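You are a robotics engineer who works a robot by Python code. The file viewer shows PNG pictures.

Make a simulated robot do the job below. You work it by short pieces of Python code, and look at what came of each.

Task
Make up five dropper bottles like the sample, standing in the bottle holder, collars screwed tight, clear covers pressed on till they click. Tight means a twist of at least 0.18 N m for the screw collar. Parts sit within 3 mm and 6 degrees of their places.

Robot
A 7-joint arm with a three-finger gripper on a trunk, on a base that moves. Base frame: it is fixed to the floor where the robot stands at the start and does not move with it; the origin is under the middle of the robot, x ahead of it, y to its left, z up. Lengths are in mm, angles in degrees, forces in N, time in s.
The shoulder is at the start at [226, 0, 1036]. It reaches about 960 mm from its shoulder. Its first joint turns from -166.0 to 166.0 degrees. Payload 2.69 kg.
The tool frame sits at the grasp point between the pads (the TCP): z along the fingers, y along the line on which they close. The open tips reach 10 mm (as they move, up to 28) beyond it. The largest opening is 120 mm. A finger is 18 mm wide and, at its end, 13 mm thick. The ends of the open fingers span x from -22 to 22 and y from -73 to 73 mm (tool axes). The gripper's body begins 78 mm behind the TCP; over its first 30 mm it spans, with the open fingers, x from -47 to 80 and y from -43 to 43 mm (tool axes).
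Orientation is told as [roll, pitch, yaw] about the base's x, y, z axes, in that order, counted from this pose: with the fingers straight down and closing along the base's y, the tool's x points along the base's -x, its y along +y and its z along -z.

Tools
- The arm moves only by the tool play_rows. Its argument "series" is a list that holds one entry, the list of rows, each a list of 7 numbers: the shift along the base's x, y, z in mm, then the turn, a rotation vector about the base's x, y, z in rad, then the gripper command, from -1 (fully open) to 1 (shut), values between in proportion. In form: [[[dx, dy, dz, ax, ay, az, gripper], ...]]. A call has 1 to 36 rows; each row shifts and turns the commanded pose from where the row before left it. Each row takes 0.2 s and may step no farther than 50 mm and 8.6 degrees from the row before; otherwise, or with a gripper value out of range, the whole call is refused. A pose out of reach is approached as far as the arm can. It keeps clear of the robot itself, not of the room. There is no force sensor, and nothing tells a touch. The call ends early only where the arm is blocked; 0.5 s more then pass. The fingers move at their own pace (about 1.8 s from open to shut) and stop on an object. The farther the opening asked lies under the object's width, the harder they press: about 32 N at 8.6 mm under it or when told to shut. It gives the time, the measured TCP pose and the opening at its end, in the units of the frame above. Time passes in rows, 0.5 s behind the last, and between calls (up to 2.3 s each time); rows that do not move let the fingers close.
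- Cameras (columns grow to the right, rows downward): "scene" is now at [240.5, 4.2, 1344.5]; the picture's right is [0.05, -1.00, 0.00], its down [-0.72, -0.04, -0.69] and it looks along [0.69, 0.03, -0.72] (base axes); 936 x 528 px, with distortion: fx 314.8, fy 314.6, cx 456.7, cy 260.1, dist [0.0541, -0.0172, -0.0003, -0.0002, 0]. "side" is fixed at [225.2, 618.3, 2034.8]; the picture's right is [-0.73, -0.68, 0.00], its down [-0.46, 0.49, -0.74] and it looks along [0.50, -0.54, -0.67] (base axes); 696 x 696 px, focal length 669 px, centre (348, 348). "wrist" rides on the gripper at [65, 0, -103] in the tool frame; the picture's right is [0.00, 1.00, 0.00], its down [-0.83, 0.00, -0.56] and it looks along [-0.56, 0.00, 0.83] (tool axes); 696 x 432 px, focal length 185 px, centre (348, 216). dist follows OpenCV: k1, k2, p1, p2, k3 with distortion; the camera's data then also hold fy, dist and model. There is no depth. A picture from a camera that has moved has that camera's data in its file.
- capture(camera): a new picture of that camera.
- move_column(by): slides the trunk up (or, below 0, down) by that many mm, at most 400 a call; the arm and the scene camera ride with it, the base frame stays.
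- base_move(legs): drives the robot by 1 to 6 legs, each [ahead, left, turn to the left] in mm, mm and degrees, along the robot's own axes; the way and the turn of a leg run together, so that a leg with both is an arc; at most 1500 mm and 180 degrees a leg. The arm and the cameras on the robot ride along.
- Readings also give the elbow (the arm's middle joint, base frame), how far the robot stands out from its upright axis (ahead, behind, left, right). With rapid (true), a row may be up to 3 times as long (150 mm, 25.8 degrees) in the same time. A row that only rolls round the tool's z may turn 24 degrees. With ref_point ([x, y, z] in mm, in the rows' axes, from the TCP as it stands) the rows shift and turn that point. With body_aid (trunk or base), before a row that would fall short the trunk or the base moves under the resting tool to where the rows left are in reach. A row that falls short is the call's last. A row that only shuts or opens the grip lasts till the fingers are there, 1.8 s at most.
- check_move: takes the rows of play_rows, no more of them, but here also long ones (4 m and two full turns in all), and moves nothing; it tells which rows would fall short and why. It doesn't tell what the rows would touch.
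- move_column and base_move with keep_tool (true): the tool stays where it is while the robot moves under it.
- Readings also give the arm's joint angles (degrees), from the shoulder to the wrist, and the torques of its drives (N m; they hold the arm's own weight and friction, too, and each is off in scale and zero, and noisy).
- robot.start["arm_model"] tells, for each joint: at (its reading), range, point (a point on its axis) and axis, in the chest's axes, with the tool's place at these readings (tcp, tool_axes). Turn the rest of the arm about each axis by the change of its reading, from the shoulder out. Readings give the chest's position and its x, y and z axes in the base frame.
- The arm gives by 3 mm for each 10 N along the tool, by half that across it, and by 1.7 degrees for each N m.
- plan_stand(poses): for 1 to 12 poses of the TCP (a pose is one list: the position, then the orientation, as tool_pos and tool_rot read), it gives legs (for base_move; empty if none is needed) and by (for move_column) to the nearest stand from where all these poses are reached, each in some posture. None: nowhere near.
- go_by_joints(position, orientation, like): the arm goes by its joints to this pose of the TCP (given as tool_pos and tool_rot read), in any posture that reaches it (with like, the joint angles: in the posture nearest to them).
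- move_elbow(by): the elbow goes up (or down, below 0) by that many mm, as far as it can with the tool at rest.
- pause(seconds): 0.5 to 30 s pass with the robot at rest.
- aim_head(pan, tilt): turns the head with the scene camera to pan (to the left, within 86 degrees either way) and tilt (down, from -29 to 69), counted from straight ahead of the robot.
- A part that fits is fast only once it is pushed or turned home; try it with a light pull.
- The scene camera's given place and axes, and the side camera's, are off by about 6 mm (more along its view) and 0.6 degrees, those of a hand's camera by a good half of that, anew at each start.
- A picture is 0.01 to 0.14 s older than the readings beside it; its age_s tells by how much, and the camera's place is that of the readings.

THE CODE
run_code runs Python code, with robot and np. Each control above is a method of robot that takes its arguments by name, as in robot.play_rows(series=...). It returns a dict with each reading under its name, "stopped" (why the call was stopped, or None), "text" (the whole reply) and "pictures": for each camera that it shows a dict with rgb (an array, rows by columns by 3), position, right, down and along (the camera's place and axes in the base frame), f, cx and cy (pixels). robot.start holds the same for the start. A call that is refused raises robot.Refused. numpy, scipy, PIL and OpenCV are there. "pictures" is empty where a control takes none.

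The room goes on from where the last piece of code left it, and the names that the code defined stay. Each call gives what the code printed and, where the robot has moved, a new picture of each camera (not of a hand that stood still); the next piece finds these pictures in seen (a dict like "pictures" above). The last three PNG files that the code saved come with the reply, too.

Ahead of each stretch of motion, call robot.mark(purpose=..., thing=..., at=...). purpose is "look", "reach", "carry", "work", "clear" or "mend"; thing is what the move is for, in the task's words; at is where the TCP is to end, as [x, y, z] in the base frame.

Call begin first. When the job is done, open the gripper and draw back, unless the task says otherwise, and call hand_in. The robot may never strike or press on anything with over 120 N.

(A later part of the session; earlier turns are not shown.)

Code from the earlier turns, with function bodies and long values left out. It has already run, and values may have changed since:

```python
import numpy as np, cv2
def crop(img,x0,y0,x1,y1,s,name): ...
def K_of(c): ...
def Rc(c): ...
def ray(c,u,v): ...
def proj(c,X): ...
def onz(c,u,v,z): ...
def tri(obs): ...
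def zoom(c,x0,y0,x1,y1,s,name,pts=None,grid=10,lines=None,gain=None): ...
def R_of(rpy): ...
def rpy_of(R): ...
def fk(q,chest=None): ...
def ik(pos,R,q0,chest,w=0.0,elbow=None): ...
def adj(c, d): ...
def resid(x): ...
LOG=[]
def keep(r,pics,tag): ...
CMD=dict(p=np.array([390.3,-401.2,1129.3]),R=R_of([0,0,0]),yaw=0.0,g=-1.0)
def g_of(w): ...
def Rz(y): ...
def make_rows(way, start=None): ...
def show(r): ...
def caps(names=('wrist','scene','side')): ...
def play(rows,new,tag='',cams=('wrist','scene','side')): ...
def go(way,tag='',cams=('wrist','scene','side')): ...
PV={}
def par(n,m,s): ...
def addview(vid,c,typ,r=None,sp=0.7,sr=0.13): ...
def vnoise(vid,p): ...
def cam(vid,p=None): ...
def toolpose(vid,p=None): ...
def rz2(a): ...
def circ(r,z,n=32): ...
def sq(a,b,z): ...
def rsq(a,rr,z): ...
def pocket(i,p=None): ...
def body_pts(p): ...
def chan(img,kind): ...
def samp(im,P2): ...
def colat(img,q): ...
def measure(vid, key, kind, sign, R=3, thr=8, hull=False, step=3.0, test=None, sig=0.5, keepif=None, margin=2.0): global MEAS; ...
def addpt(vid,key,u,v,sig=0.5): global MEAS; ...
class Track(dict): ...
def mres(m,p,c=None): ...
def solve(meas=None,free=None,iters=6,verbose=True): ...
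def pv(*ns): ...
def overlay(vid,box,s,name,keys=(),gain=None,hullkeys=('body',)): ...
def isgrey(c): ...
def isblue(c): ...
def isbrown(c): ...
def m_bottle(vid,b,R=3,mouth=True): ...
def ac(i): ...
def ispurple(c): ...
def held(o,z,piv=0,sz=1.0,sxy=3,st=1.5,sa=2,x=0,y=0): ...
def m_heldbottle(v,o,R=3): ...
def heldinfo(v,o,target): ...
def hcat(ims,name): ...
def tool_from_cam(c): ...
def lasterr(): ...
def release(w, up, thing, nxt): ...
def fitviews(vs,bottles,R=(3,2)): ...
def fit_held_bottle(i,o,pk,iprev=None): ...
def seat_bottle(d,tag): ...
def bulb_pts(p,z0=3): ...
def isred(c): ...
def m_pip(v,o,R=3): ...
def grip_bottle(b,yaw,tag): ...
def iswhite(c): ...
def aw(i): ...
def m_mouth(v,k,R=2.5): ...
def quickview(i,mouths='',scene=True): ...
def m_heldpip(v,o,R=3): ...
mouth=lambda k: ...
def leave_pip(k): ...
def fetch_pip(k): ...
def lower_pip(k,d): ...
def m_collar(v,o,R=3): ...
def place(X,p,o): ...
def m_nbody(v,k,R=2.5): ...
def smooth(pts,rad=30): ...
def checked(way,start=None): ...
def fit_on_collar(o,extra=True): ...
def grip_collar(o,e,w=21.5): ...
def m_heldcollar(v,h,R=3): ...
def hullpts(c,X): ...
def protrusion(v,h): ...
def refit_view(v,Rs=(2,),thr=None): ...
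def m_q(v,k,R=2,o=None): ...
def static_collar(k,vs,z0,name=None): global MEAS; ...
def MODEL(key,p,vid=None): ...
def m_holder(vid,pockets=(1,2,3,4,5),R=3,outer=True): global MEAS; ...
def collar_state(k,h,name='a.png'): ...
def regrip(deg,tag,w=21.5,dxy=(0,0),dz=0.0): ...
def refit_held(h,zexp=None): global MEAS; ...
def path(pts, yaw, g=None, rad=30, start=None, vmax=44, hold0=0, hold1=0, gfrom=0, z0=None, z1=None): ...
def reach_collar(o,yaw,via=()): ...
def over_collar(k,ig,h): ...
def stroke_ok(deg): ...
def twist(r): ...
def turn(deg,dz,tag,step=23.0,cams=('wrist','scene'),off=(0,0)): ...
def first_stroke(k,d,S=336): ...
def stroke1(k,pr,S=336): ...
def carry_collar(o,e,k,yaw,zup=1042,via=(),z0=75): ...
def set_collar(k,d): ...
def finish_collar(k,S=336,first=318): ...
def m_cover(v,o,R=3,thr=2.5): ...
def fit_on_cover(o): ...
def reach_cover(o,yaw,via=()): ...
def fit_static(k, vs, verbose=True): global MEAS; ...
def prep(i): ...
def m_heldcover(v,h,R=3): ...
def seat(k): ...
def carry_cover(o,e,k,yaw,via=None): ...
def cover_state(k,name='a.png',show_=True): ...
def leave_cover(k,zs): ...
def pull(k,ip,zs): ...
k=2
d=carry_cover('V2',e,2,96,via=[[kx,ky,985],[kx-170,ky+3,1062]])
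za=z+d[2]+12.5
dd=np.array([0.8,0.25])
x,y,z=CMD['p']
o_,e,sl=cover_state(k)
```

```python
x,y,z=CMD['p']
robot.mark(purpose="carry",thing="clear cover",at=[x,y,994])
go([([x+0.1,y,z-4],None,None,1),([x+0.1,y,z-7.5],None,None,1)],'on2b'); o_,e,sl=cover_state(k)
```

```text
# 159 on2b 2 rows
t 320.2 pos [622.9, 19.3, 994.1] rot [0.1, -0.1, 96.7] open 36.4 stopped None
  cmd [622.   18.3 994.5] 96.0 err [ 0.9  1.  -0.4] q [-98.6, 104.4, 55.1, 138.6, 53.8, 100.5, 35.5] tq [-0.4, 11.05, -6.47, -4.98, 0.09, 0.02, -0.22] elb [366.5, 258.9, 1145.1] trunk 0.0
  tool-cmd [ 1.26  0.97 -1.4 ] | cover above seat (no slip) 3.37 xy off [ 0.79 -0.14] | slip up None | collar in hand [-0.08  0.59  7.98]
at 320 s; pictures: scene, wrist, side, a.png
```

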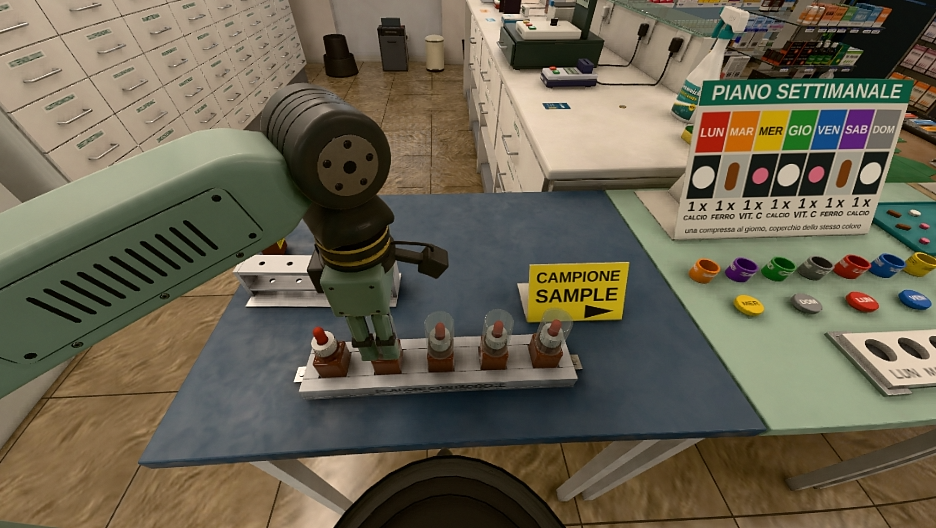

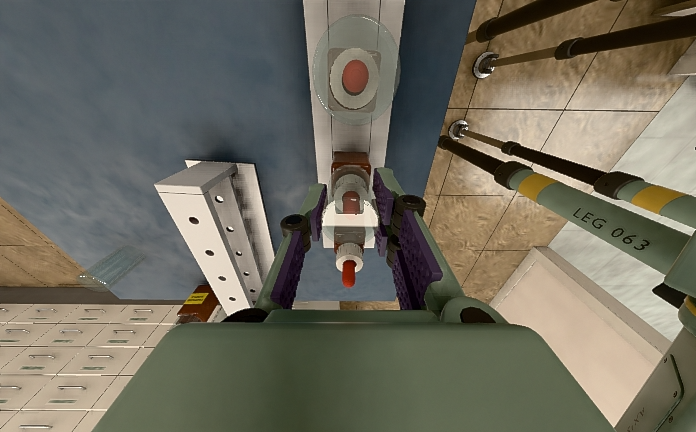

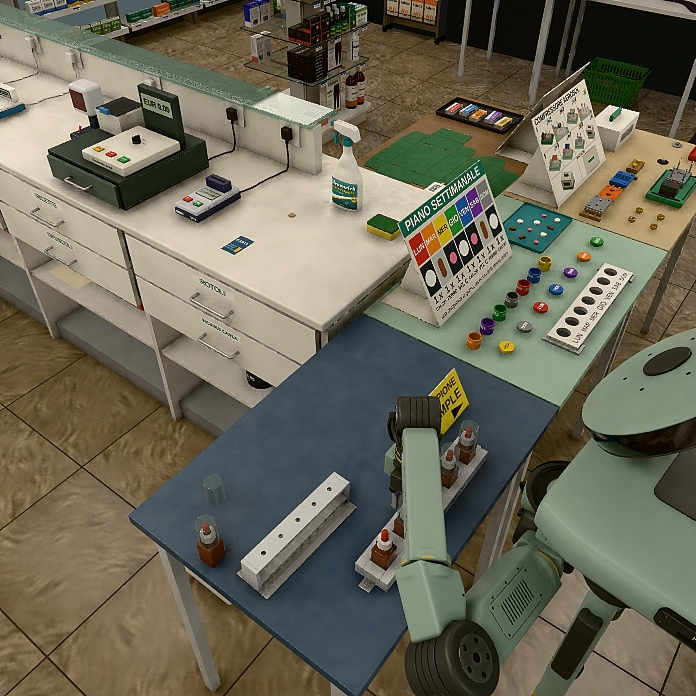

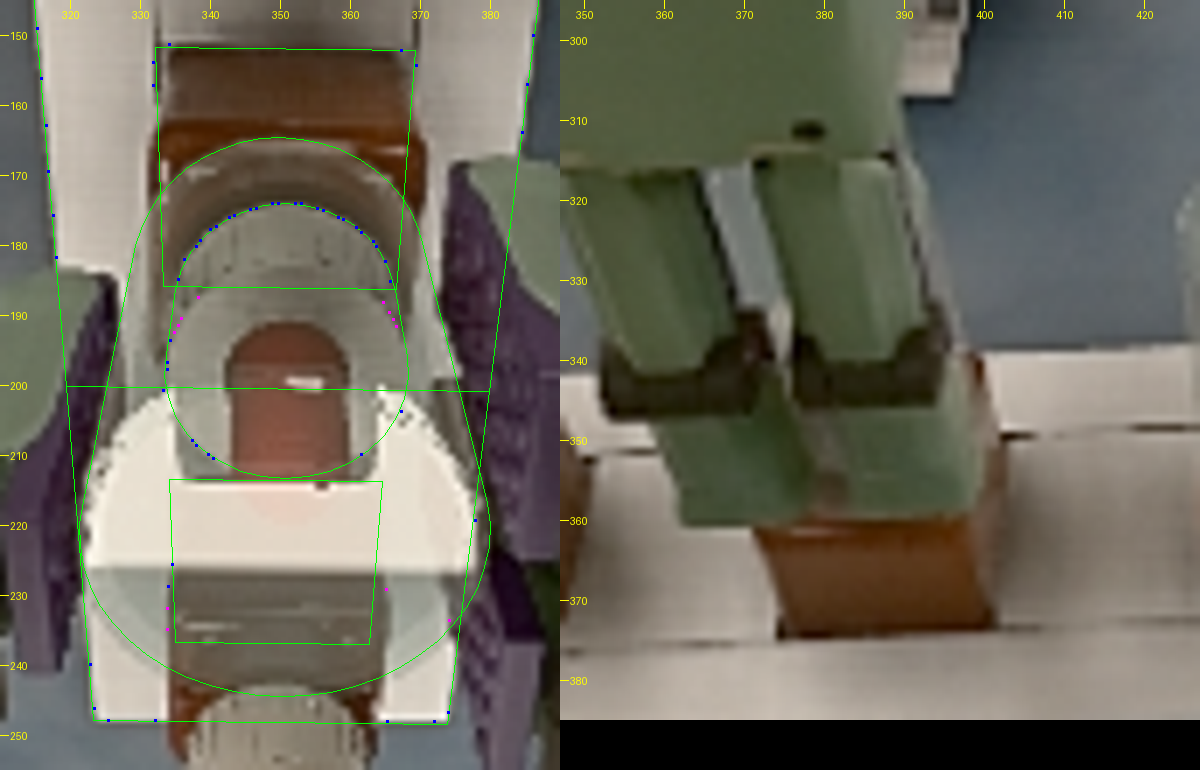

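```python
x,y,z=CMD['p']; x-=0.4; zs=990.6
robot.mark(purpose="work",thing="clear cover",at=[x,y,zs])
go([([x,y,zs-4],None,None,1),([x,y,zs-9.3],None,None,2)],'press2'); o_,e,sl=cover_state(k); ip=len(LOG)-1
```

```text
# 160 press2 3 rows
t 321.0 pos [620.7, 18.3, 989.3] rot [-0.3, -0.3, 96.7] open 36.4 stopped None
  cmd [621.6  18.3 981.3] 96.0 err [-0.9  0.   8. ] q [-99.1, 104.6, 55.7, 139.3, 54.4, 99.6, 35.7] tq [0.19, 10.2, -0.34, -1.28, 0.09, 0.28, -0.29] elb [366.6, 258.6, 1142.1] trunk 0.0
  tool-cmd [0.66 0.91 7.8 ] | cover above seat (no slip) -0.63 xy off [0.04 0.07] | slip up None | collar in hand [-0.11 -0.24 11.87]
at 321 s; pictures: scene, wrist, side, a.png
```

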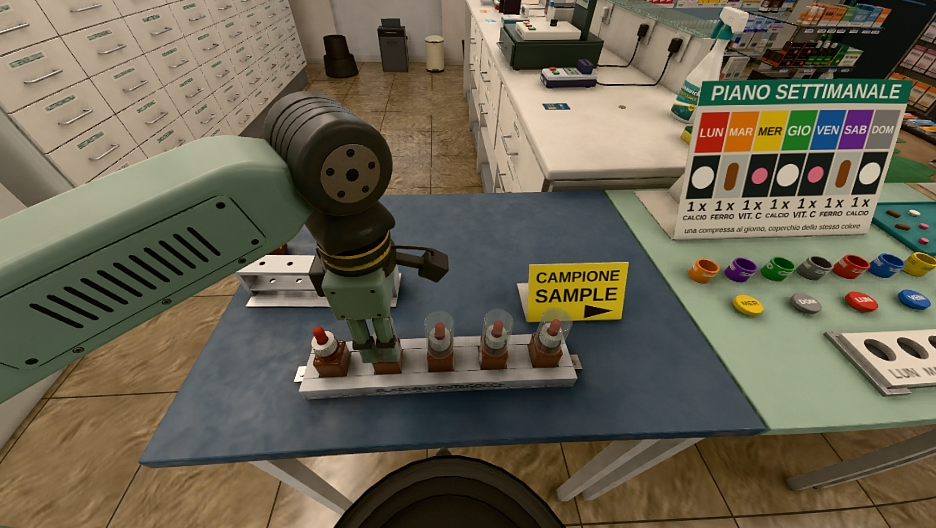

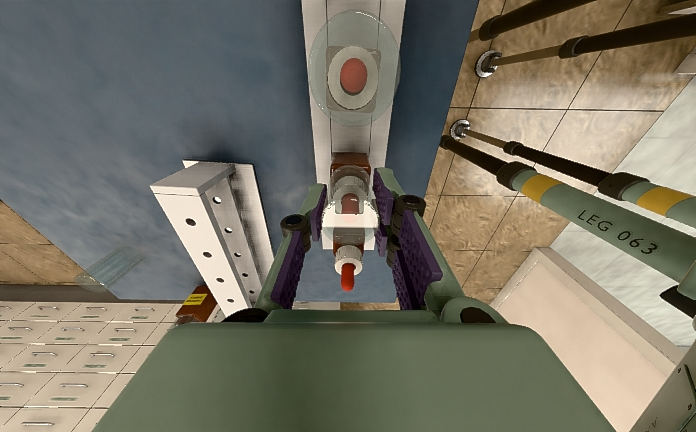

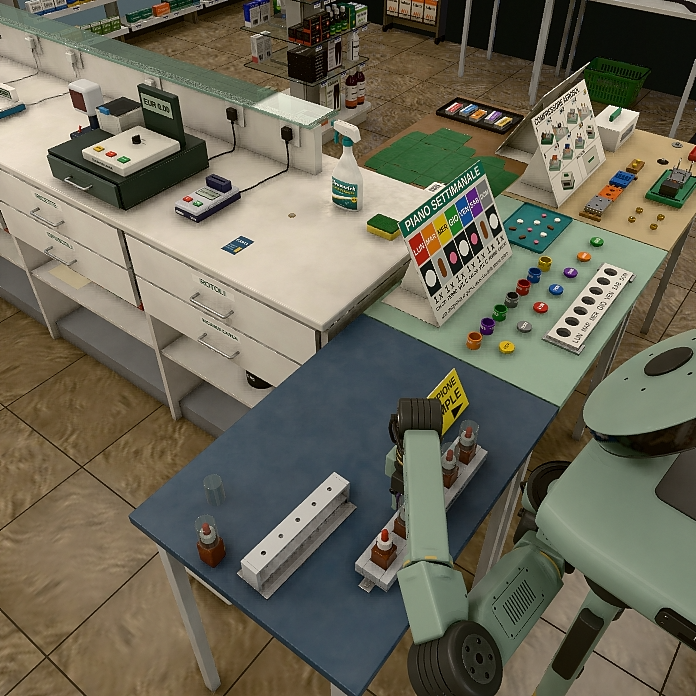

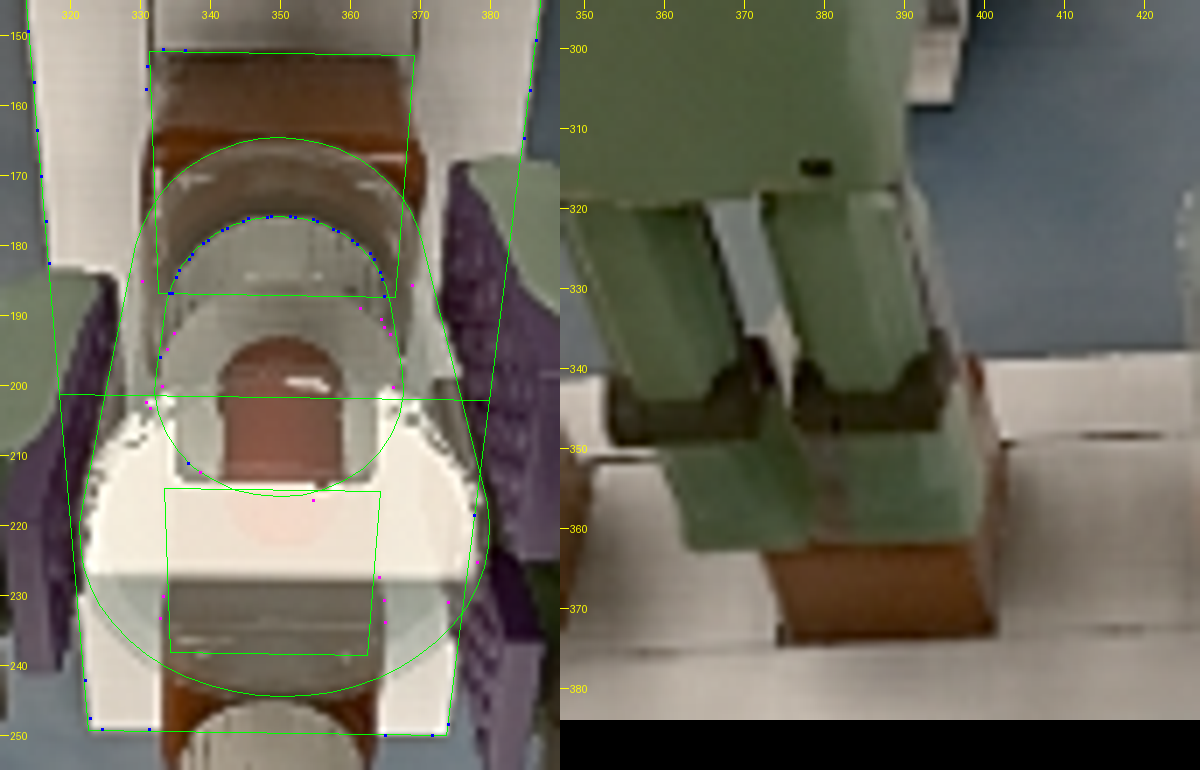

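```python
pull(k,ip,zs)
```

```text
# 161 pull2 2 rows
t 321.8 pos [621.2, 20.8, 995.7] rot [0.1, -0.1, 96.6] open 36.4 stopped None
  cmd [621.6  18.3 996.1] 96.0 err [-0.4  2.5 -0.4] q [-99.0, 104.9, 54.7, 138.5, 53.3, 100.3, 35.9] tq [-0.78, 11.84, -7.21, -5.76, -0.16, 0.18, -0.11] elb [364.5, 256.9, 1147.0] trunk 0.0
  tool-cmd [ 0.62  1.48 -0.59] | cover above seat (no slip) 5.78 xy off [-0.19  0.47] | slip up None | collar in hand [1.26 0.02 8.25]
at 322 s; pictures: scene, wrist, side, a.png
```

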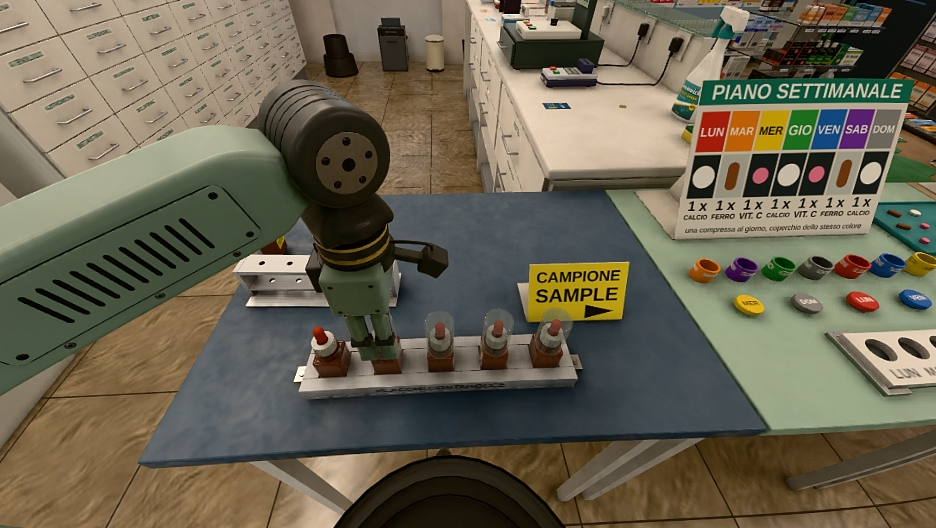

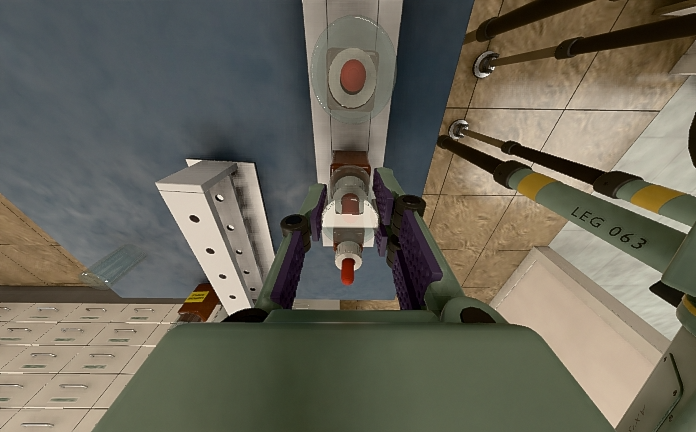

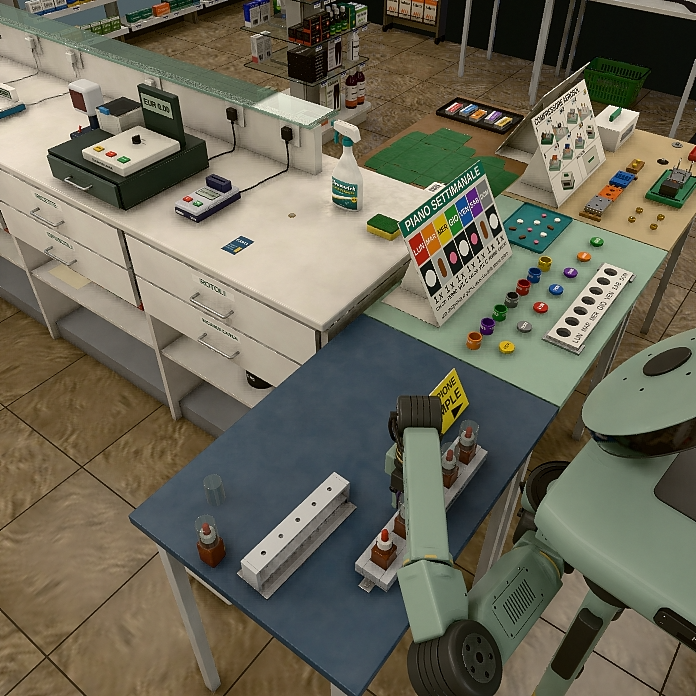

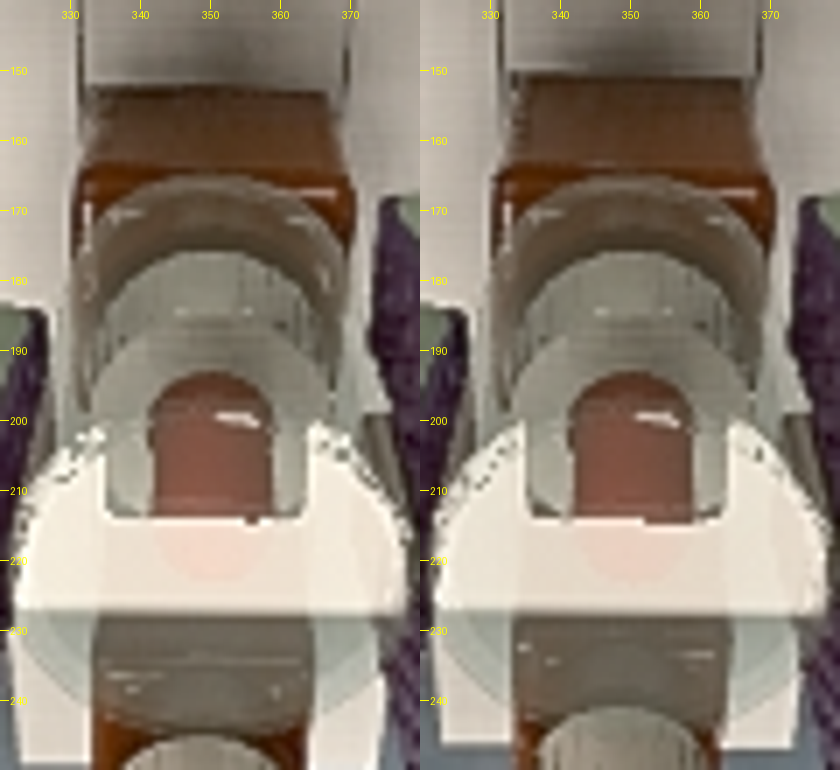

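```python
irel=leave_cover(2,989.7); e=reach_cover('V1',96); prep(irel);prep(irel+1); fit_static(1,[f'w{irel}',f'c{irel}',f'c{irel+1}']); print(e)
```

```text
# 162 relV2 5 rows
t 323.7 pos [621.4, 17.9, 1037.0] rot [0.0, -0.2, 96.7] open 54.5 stopped None
  cmd [ 621.6   18.3 1036. ] 96.0 err [-0.2 -0.4  1. ] q [-98.4, 107.3, 49.9, 133.9, 48.8, 103.9, 36.4] tq [-0.54, 10.53, -6.34, -5.98, -0.16, 0.16, -0.13] elb [366.3, 253.8, 1160.2] trunk 0.0
  cam-err [-0.03  0.37 -0.86] rpy [ 1.000e-02 -2.100e-01  9.668e+01]
10 rows: every row is in reach
# 163 aboveV1 10 rows
t 326.3 pos [959.1, 216.5, 968.8] rot [0.0, 0.0, 96.7] open 55.9 stopped None
  cmd [959.  214.1 970. ] 96.0 err [ 0.1  2.4 -1.2] q [-57.4, 103.4, 83.6, 57.7, 81.9, 102.4, 81.5] tq [-0.03, 22.75, -8.29, -1.04, -0.1, 0.09, -0.2] elb [607.6, 192.4, 1121.7] trunk 0.0
  cam-err [ 0.31  1.5  -0.22] rpy [3.000e-02 1.000e-02 9.671e+01]
  tool-cmd [0.18 1.48 0.08] [62]
T1 above base 69.65 off pocket 0.17 -0.3 sd 0.16 [('w162', 22, np.float64(0.18)), ('c162', 20, np.float64(0.08)), ('c163', 24, np.float64(0.18))]
[0.17673818 1.4787867  0.08388726]
at 326 s; pictures: scene, wrist, side, a.png
```

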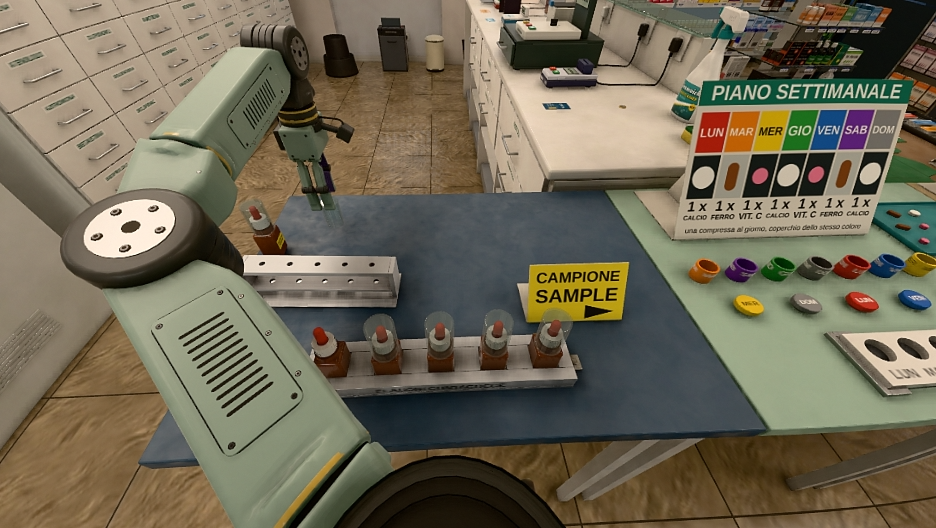

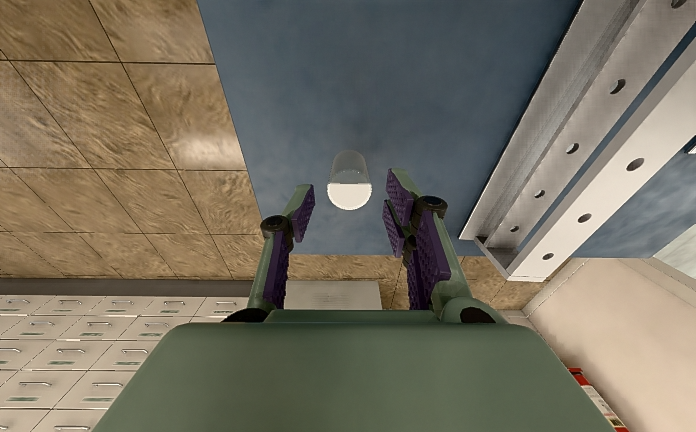

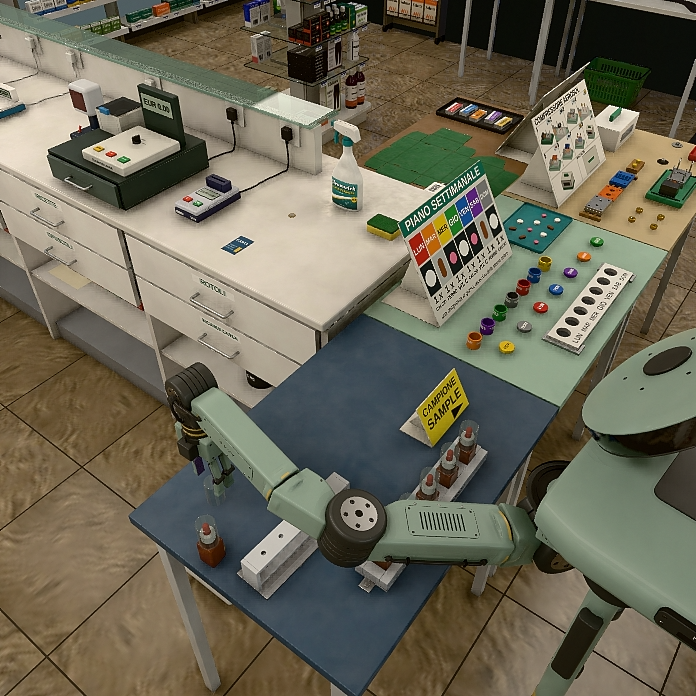

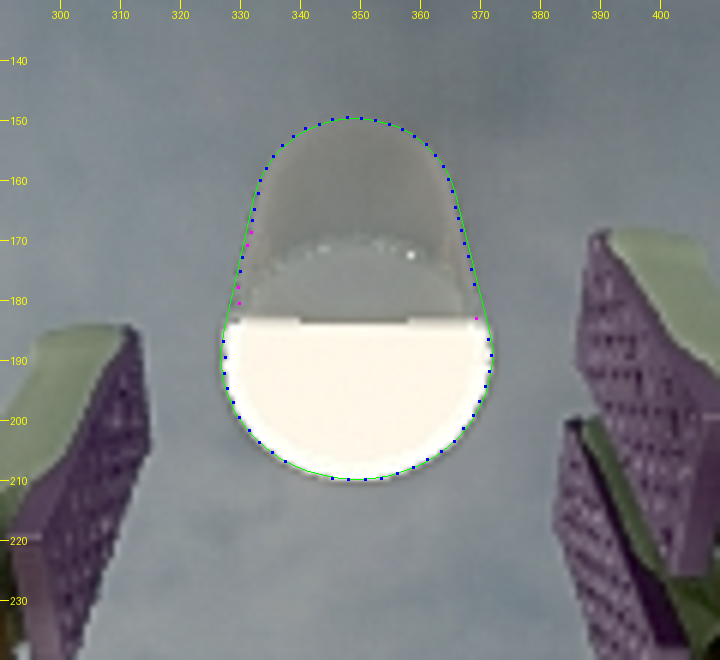

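```python
k=1; kx,ky=PV['V1x']-e[0],PV['V1y']-e[1]
d=carry_cover('V1',e,1,96,via=[[kx,ky,1000],[kx-110,ky-38,1062]]); print(d)
```

```text
# 164 gripV1 3 rows
t 327.7 pos [960.1, 213.6, 927.8] rot [-0.1, 0.0, 96.7] open 36.6 stopped None
  cmd [959.2 213.6 927.5] 96.0 err [ 0.9 -0.   0.3] q [-58.9, 100.2, 85.2, 61.6, 83.3, 99.0, 79.8] tq [0.03, 23.23, -8.37, -0.82, 0.02, 0.19, -0.17] elb [604.0, 202.1, 1103.1] trunk 0.0
  cam-err [-0.37  0.31  0.57] rpy [-6.000e-02 -6.000e-02  9.679e+01]
HV1x=0.27(0.40)  HV1y=0.52(0.22)  HV1z=-49.15(0.54)  HV1u=-0.08(0.46)  HV1v=0.25(0.56)
12 rows: every row is in reach
# 165 overV1 12 rows
t 330.5 pos [614.8, 94.0, 1051.1] rot [-0.1, -0.1, 96.7] open 36.6 stopped None
  cmd [ 614.2   93.4 1052. ] 96.0 err [ 0.6  0.6 -0.9] q [-108.6, 107.5, 52.1, 127.7, 51.8, 106.3, 52.6] tq [0.05, 12.04, -6.27, -5.38, -0.16, 0.22, -0.1] elb [308.2, 242.4, 1163.9] trunk 0.0
  cam-err [ 1.71  0.9  -1.  ] rpy [-5.00e-02 -9.00e-02  9.67e+01]
  tool-cmd [ 1.68  0.8  -0.84]
base [ 615.4    94.41 1002.01] tilt dx,dy deg [-0.15  0.15] yaw 96.71 target-base [ -1.46   0.13 -61.21]
[ -1.45693353   0.13096838 -61.20582794]
at 331 s; pictures: scene, wrist, side, a.png
```

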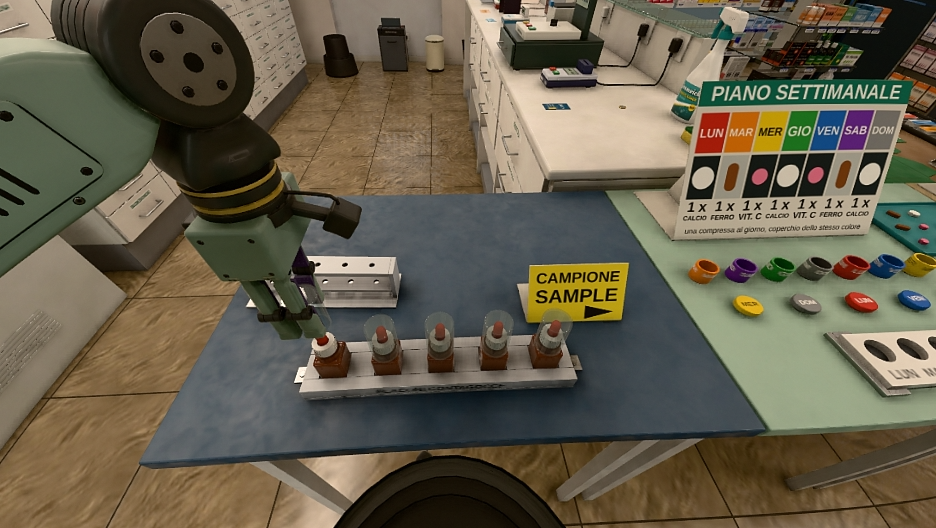

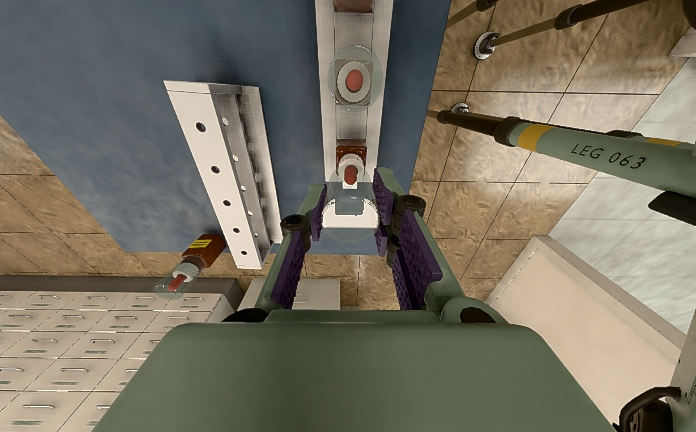

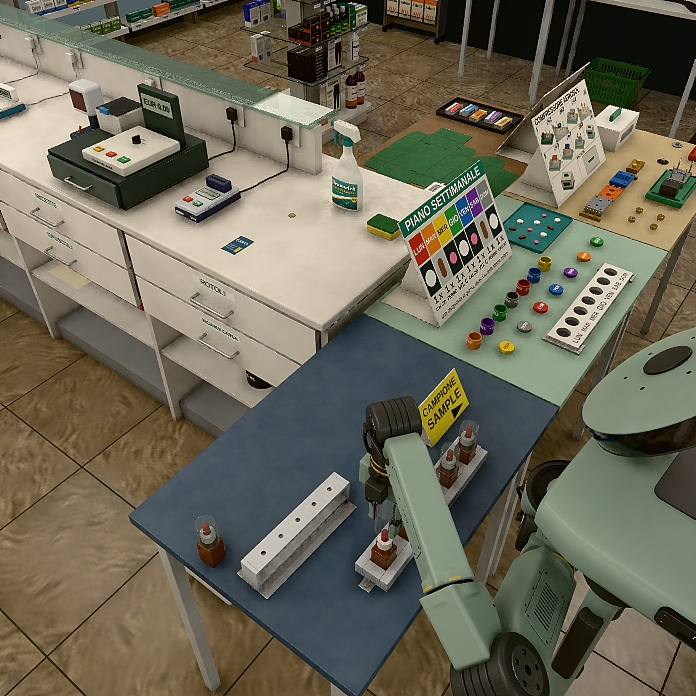

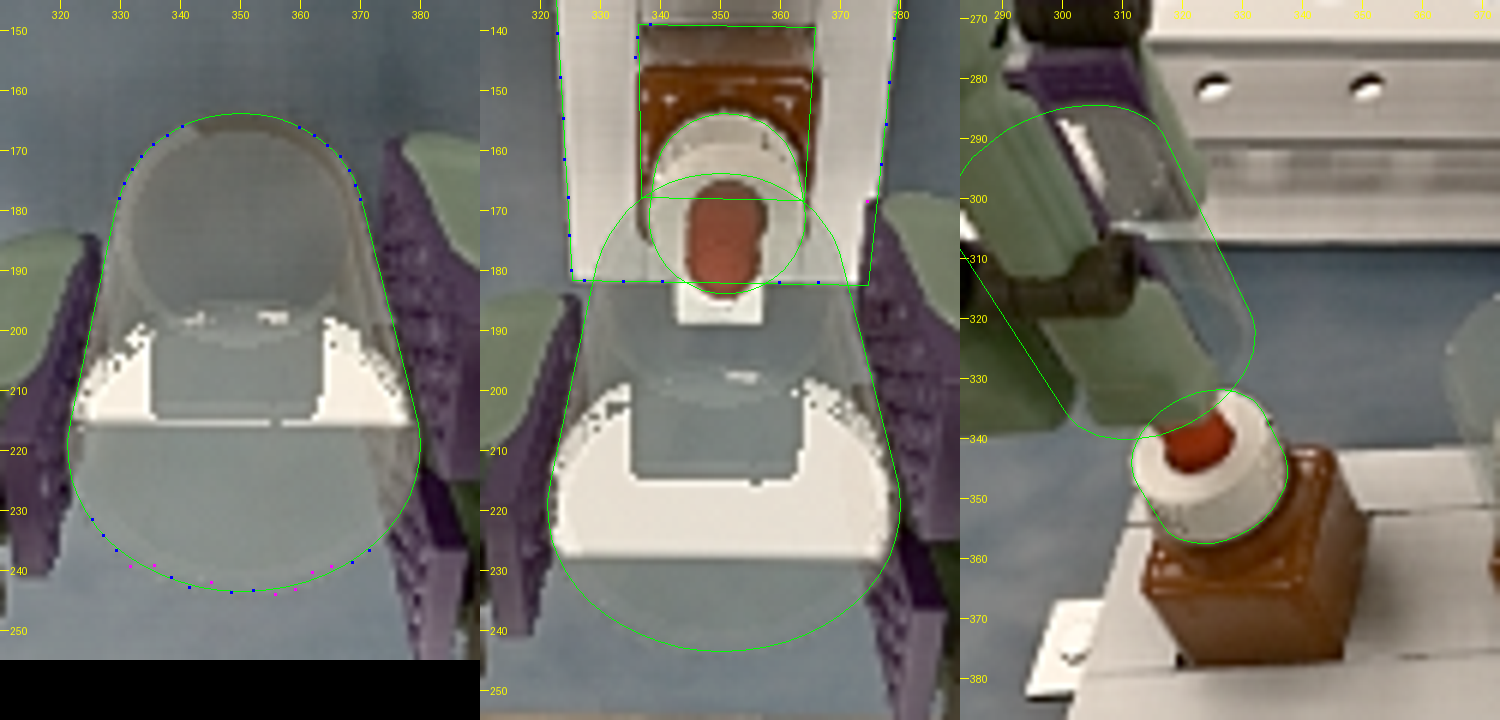

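```python
x,y,z=CMD['p']+[-0.85,0.0,0]; za=z+d[2]+12.5
go([([x,y,z-12],None,None,1),([x,y,za+10],None,None,1),([x,y,za],None,None,1)],'near1',cams=('wrist',)); o_,e,sl=cover_state(k,'b.png')
```

```text
# 166 near1 3 rows
t 331.6 pos [615.0, 94.8, 1004.2] rot [-0.1, 0.0, 96.7] open 36.6 stopped None
  cmd [ 613.3   93.4 1003.3] 96.0 err [1.7 1.4 0.9] q [-110.7, 105.8, 58.0, 133.3, 56.2, 100.7, 53.0] tq [-0.79, 11.55, -6.84, -5.05, -0.01, 0.07, -0.16] elb [299.3, 245.1, 1154.0] trunk 0.0
  tool-cmd [ 1.75  1.21 -0.85] | cover above seat (no slip) 12.49 xy off [0.75 0.2 ] | slip up -0.36 | collar in hand [ 0.04  0.9  -0.97]
at 332 s; pictures: scene, wrist, side, b.png
```

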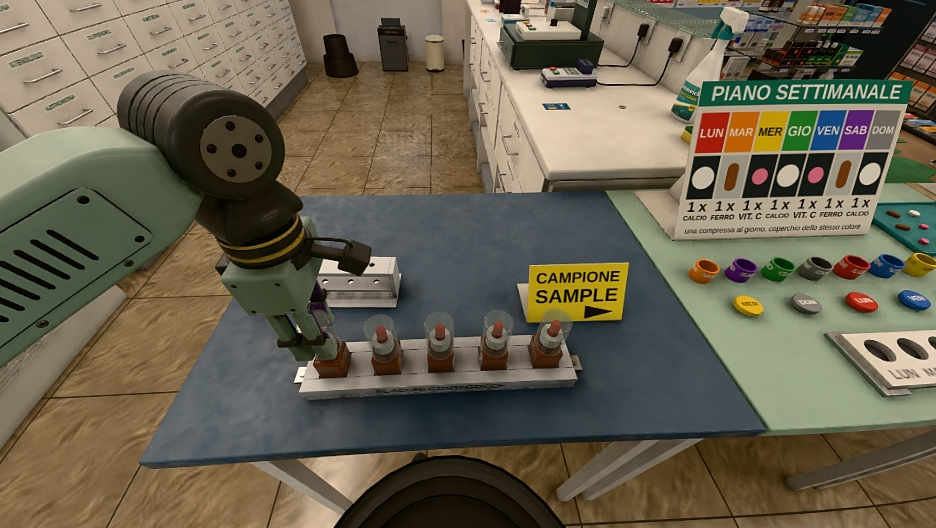

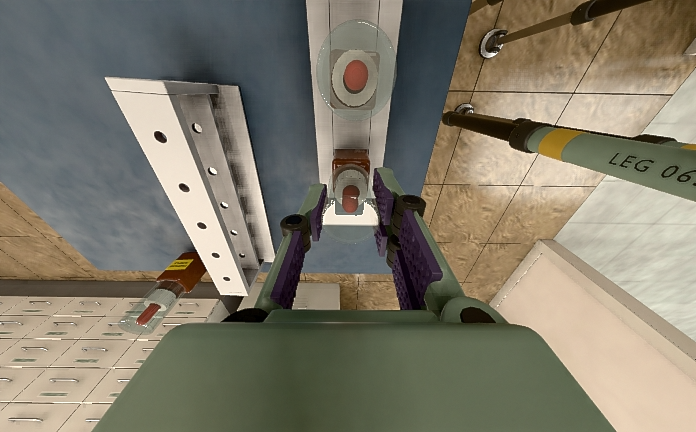

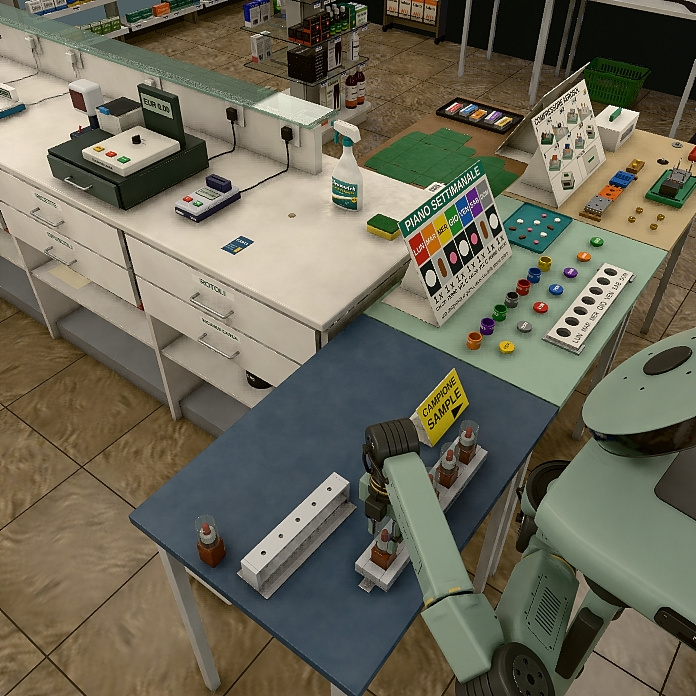

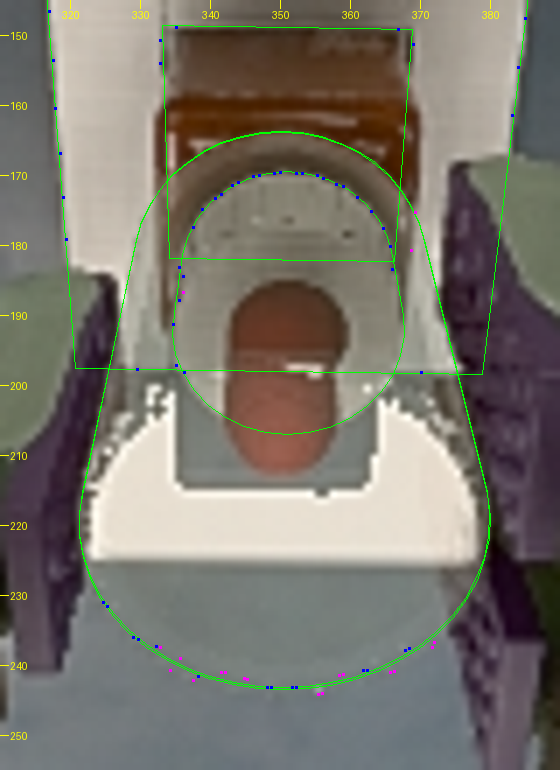

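```python
dd=np.array([-0.6,-0.1])
go([([x+dd[0],y+dd[1],za-1.5],None,None,1),([x+dd[0],y+dd[1],za-o_[2]+3.5],None,None,2)],'on1'); o_,e,sl=cover_state(k)
```

```text
# 167 on1 3 rows
t 332.4 pos [613.6, 93.6, 994.1] rot [0.0, 0.0, 96.7] open 36.6 stopped None
  cmd [612.7  93.3 994.3] 96.0 err [ 0.9  0.3 -0.2] q [-111.0, 105.0, 58.8, 134.4, 57.2, 100.2, 52.9] tq [-0.78, 11.53, -7.27, -4.58, 0.01, 0.14, -0.16] elb [296.4, 244.0, 1145.1] trunk 0.0
  tool-cmd [ 0.5   1.04 -0.73] | cover above seat (no slip) 3.63 xy off [-1.24 -0.06] | slip up -0.07 | collar in hand [ 0.08 -0.6   7.49]
at 332 s; pictures: scene, wrist, side, a.png
```

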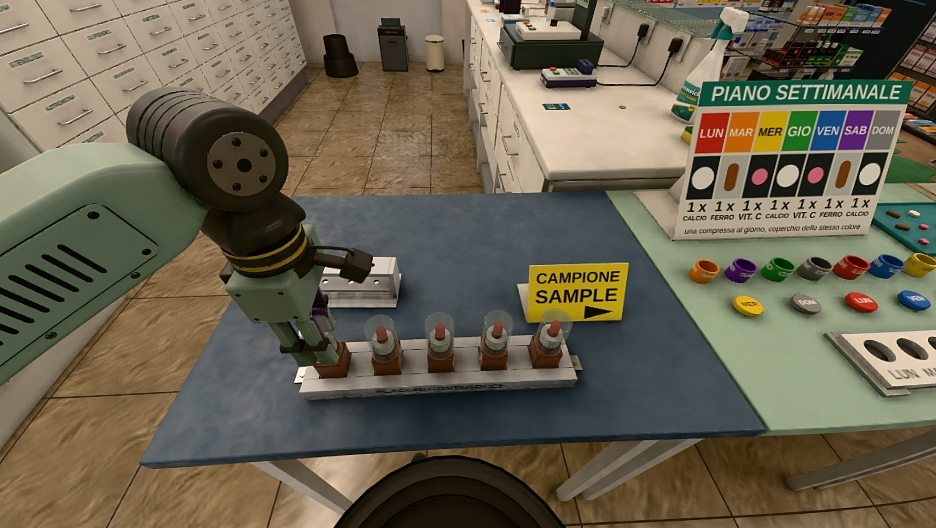

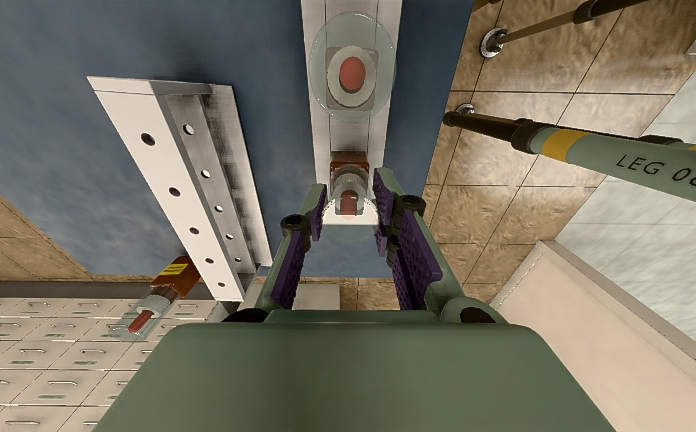

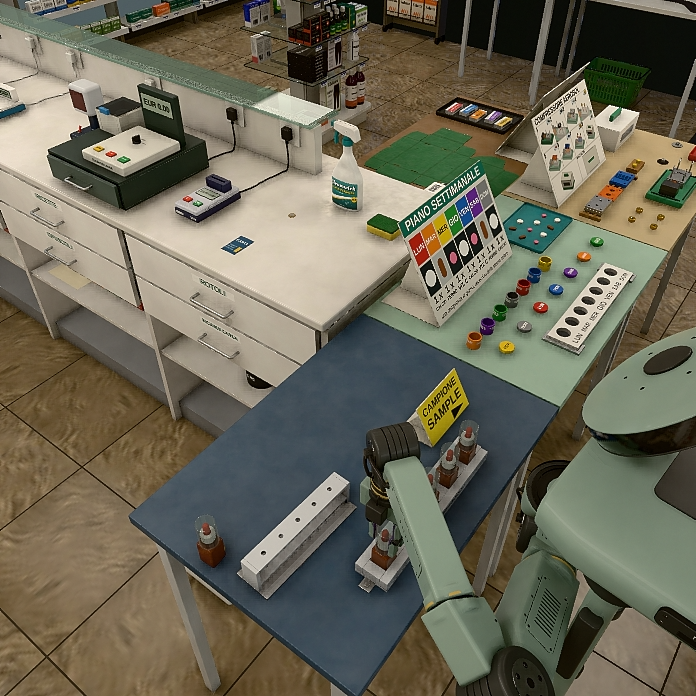

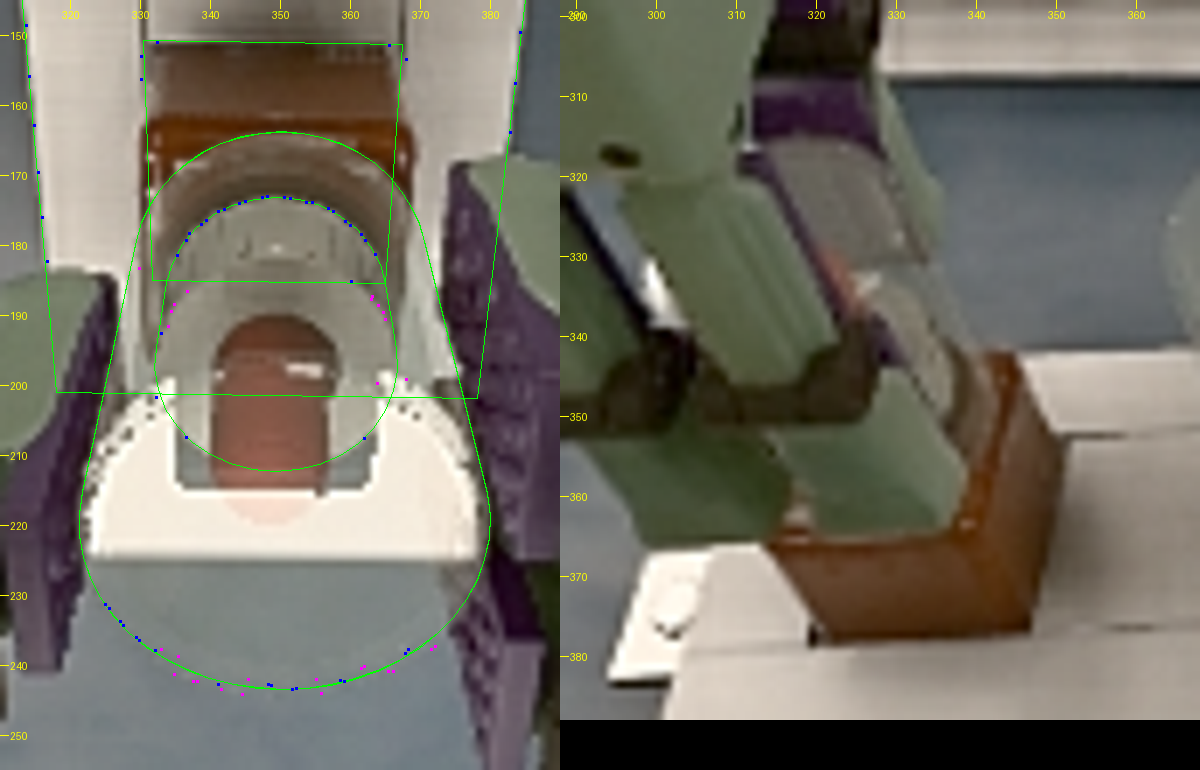

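```python
x,y,z=CMD['p']; x+=0.7; zs=990.4
robot.mark(purpose="work",thing="clear cover",at=[x,y,zs])
go([([x,y,zs-4],None,None,1),([x,y,zs-9.3],None,None,2)],'press1'); o_,e,sl=cover_state(k); ip=len(LOG)-1
```

```text
# 168 press1 3 rows
t 333.2 pos [613.5, 94.2, 990.9] rot [-0.2, 0.0, 96.8] open 36.6 stopped None
  cmd [613.4  93.3 981.1] 96.0 err [0.1 0.9 9.8] q [-110.9, 104.5, 59.7, 134.7, 58.0, 99.8, 52.7] tq [-0.43, 10.32, -0.65, -0.4, 0.16, 0.22, -0.23] elb [293.6, 247.2, 1145.6] trunk 0.0
  tool-cmd [0.32 0.91 8.86] | cover above seat (no slip) 0.01 xy off [-0.55 -0.1 ] | slip up -0.22 | collar in hand [ 0.46 -0.22 10.62]
at 333 s; pictures: scene, wrist, side, a.png
```

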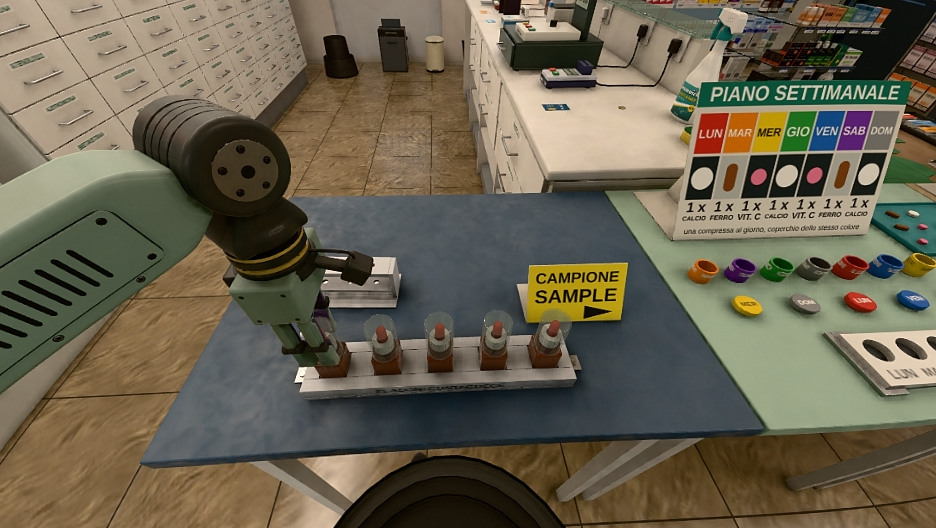

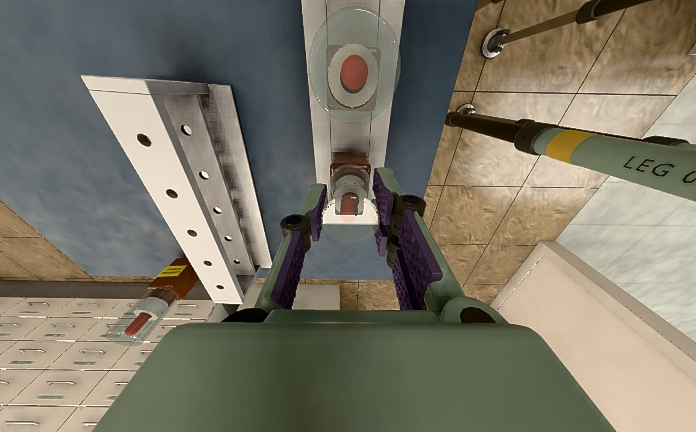

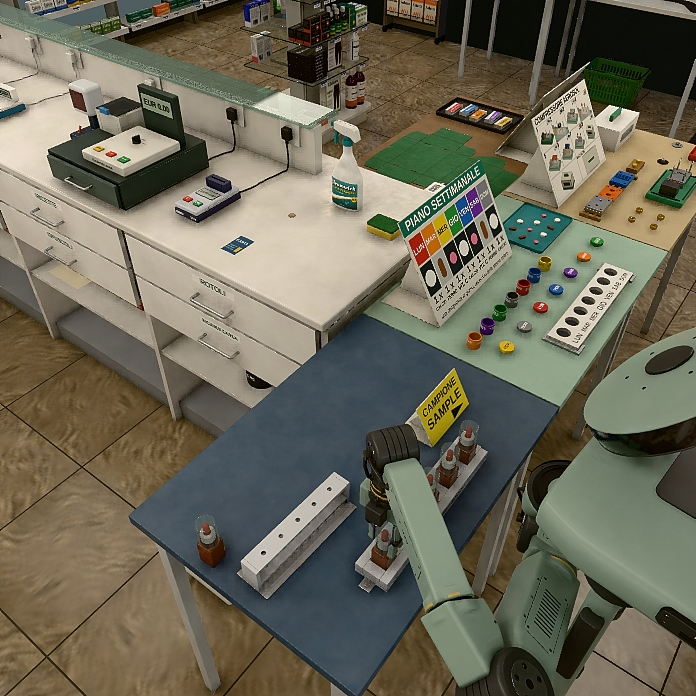

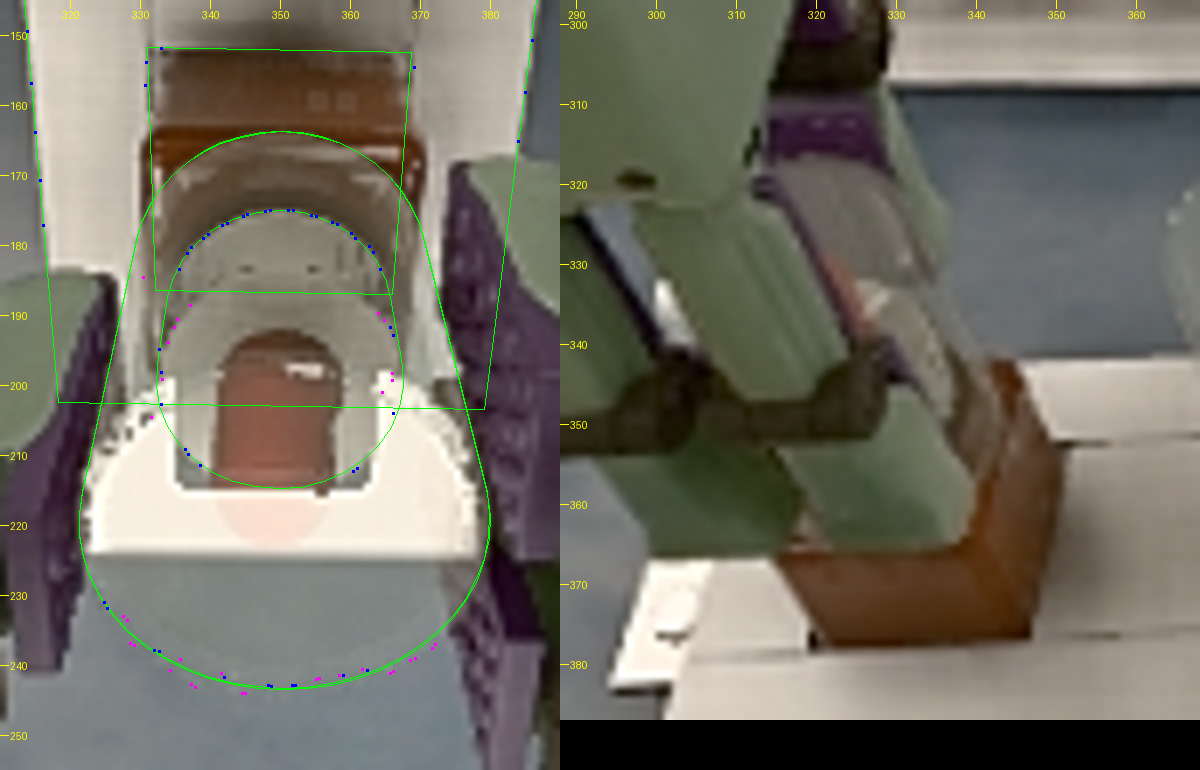

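```python
pull(k,ip,zs)
```

```text
# 169 pull1 2 rows
t 333.9 pos [613.5, 94.6, 995.9] rot [-0.1, 0.0, 96.7] open 36.6 stopped None
  cmd [613.4  93.3 995.9] 96.0 err [0.1 1.3 0. ] q [-110.8, 104.9, 58.7, 134.2, 57.2, 100.3, 52.7] tq [0.36, 12.39, -7.08, -4.7, -0.13, 0.25, -0.18] elb [294.9, 248.7, 1145.0] trunk 0.0
  tool-cmd [ 0.42  0.8  -0.95] | cover above seat (no slip) 5.0 xy off [-0.47 -0.23] | slip up -0.06 | collar in hand [ 1.26 -0.11  8.43]
at 334 s; pictures: scene, wrist, side, a.png
```

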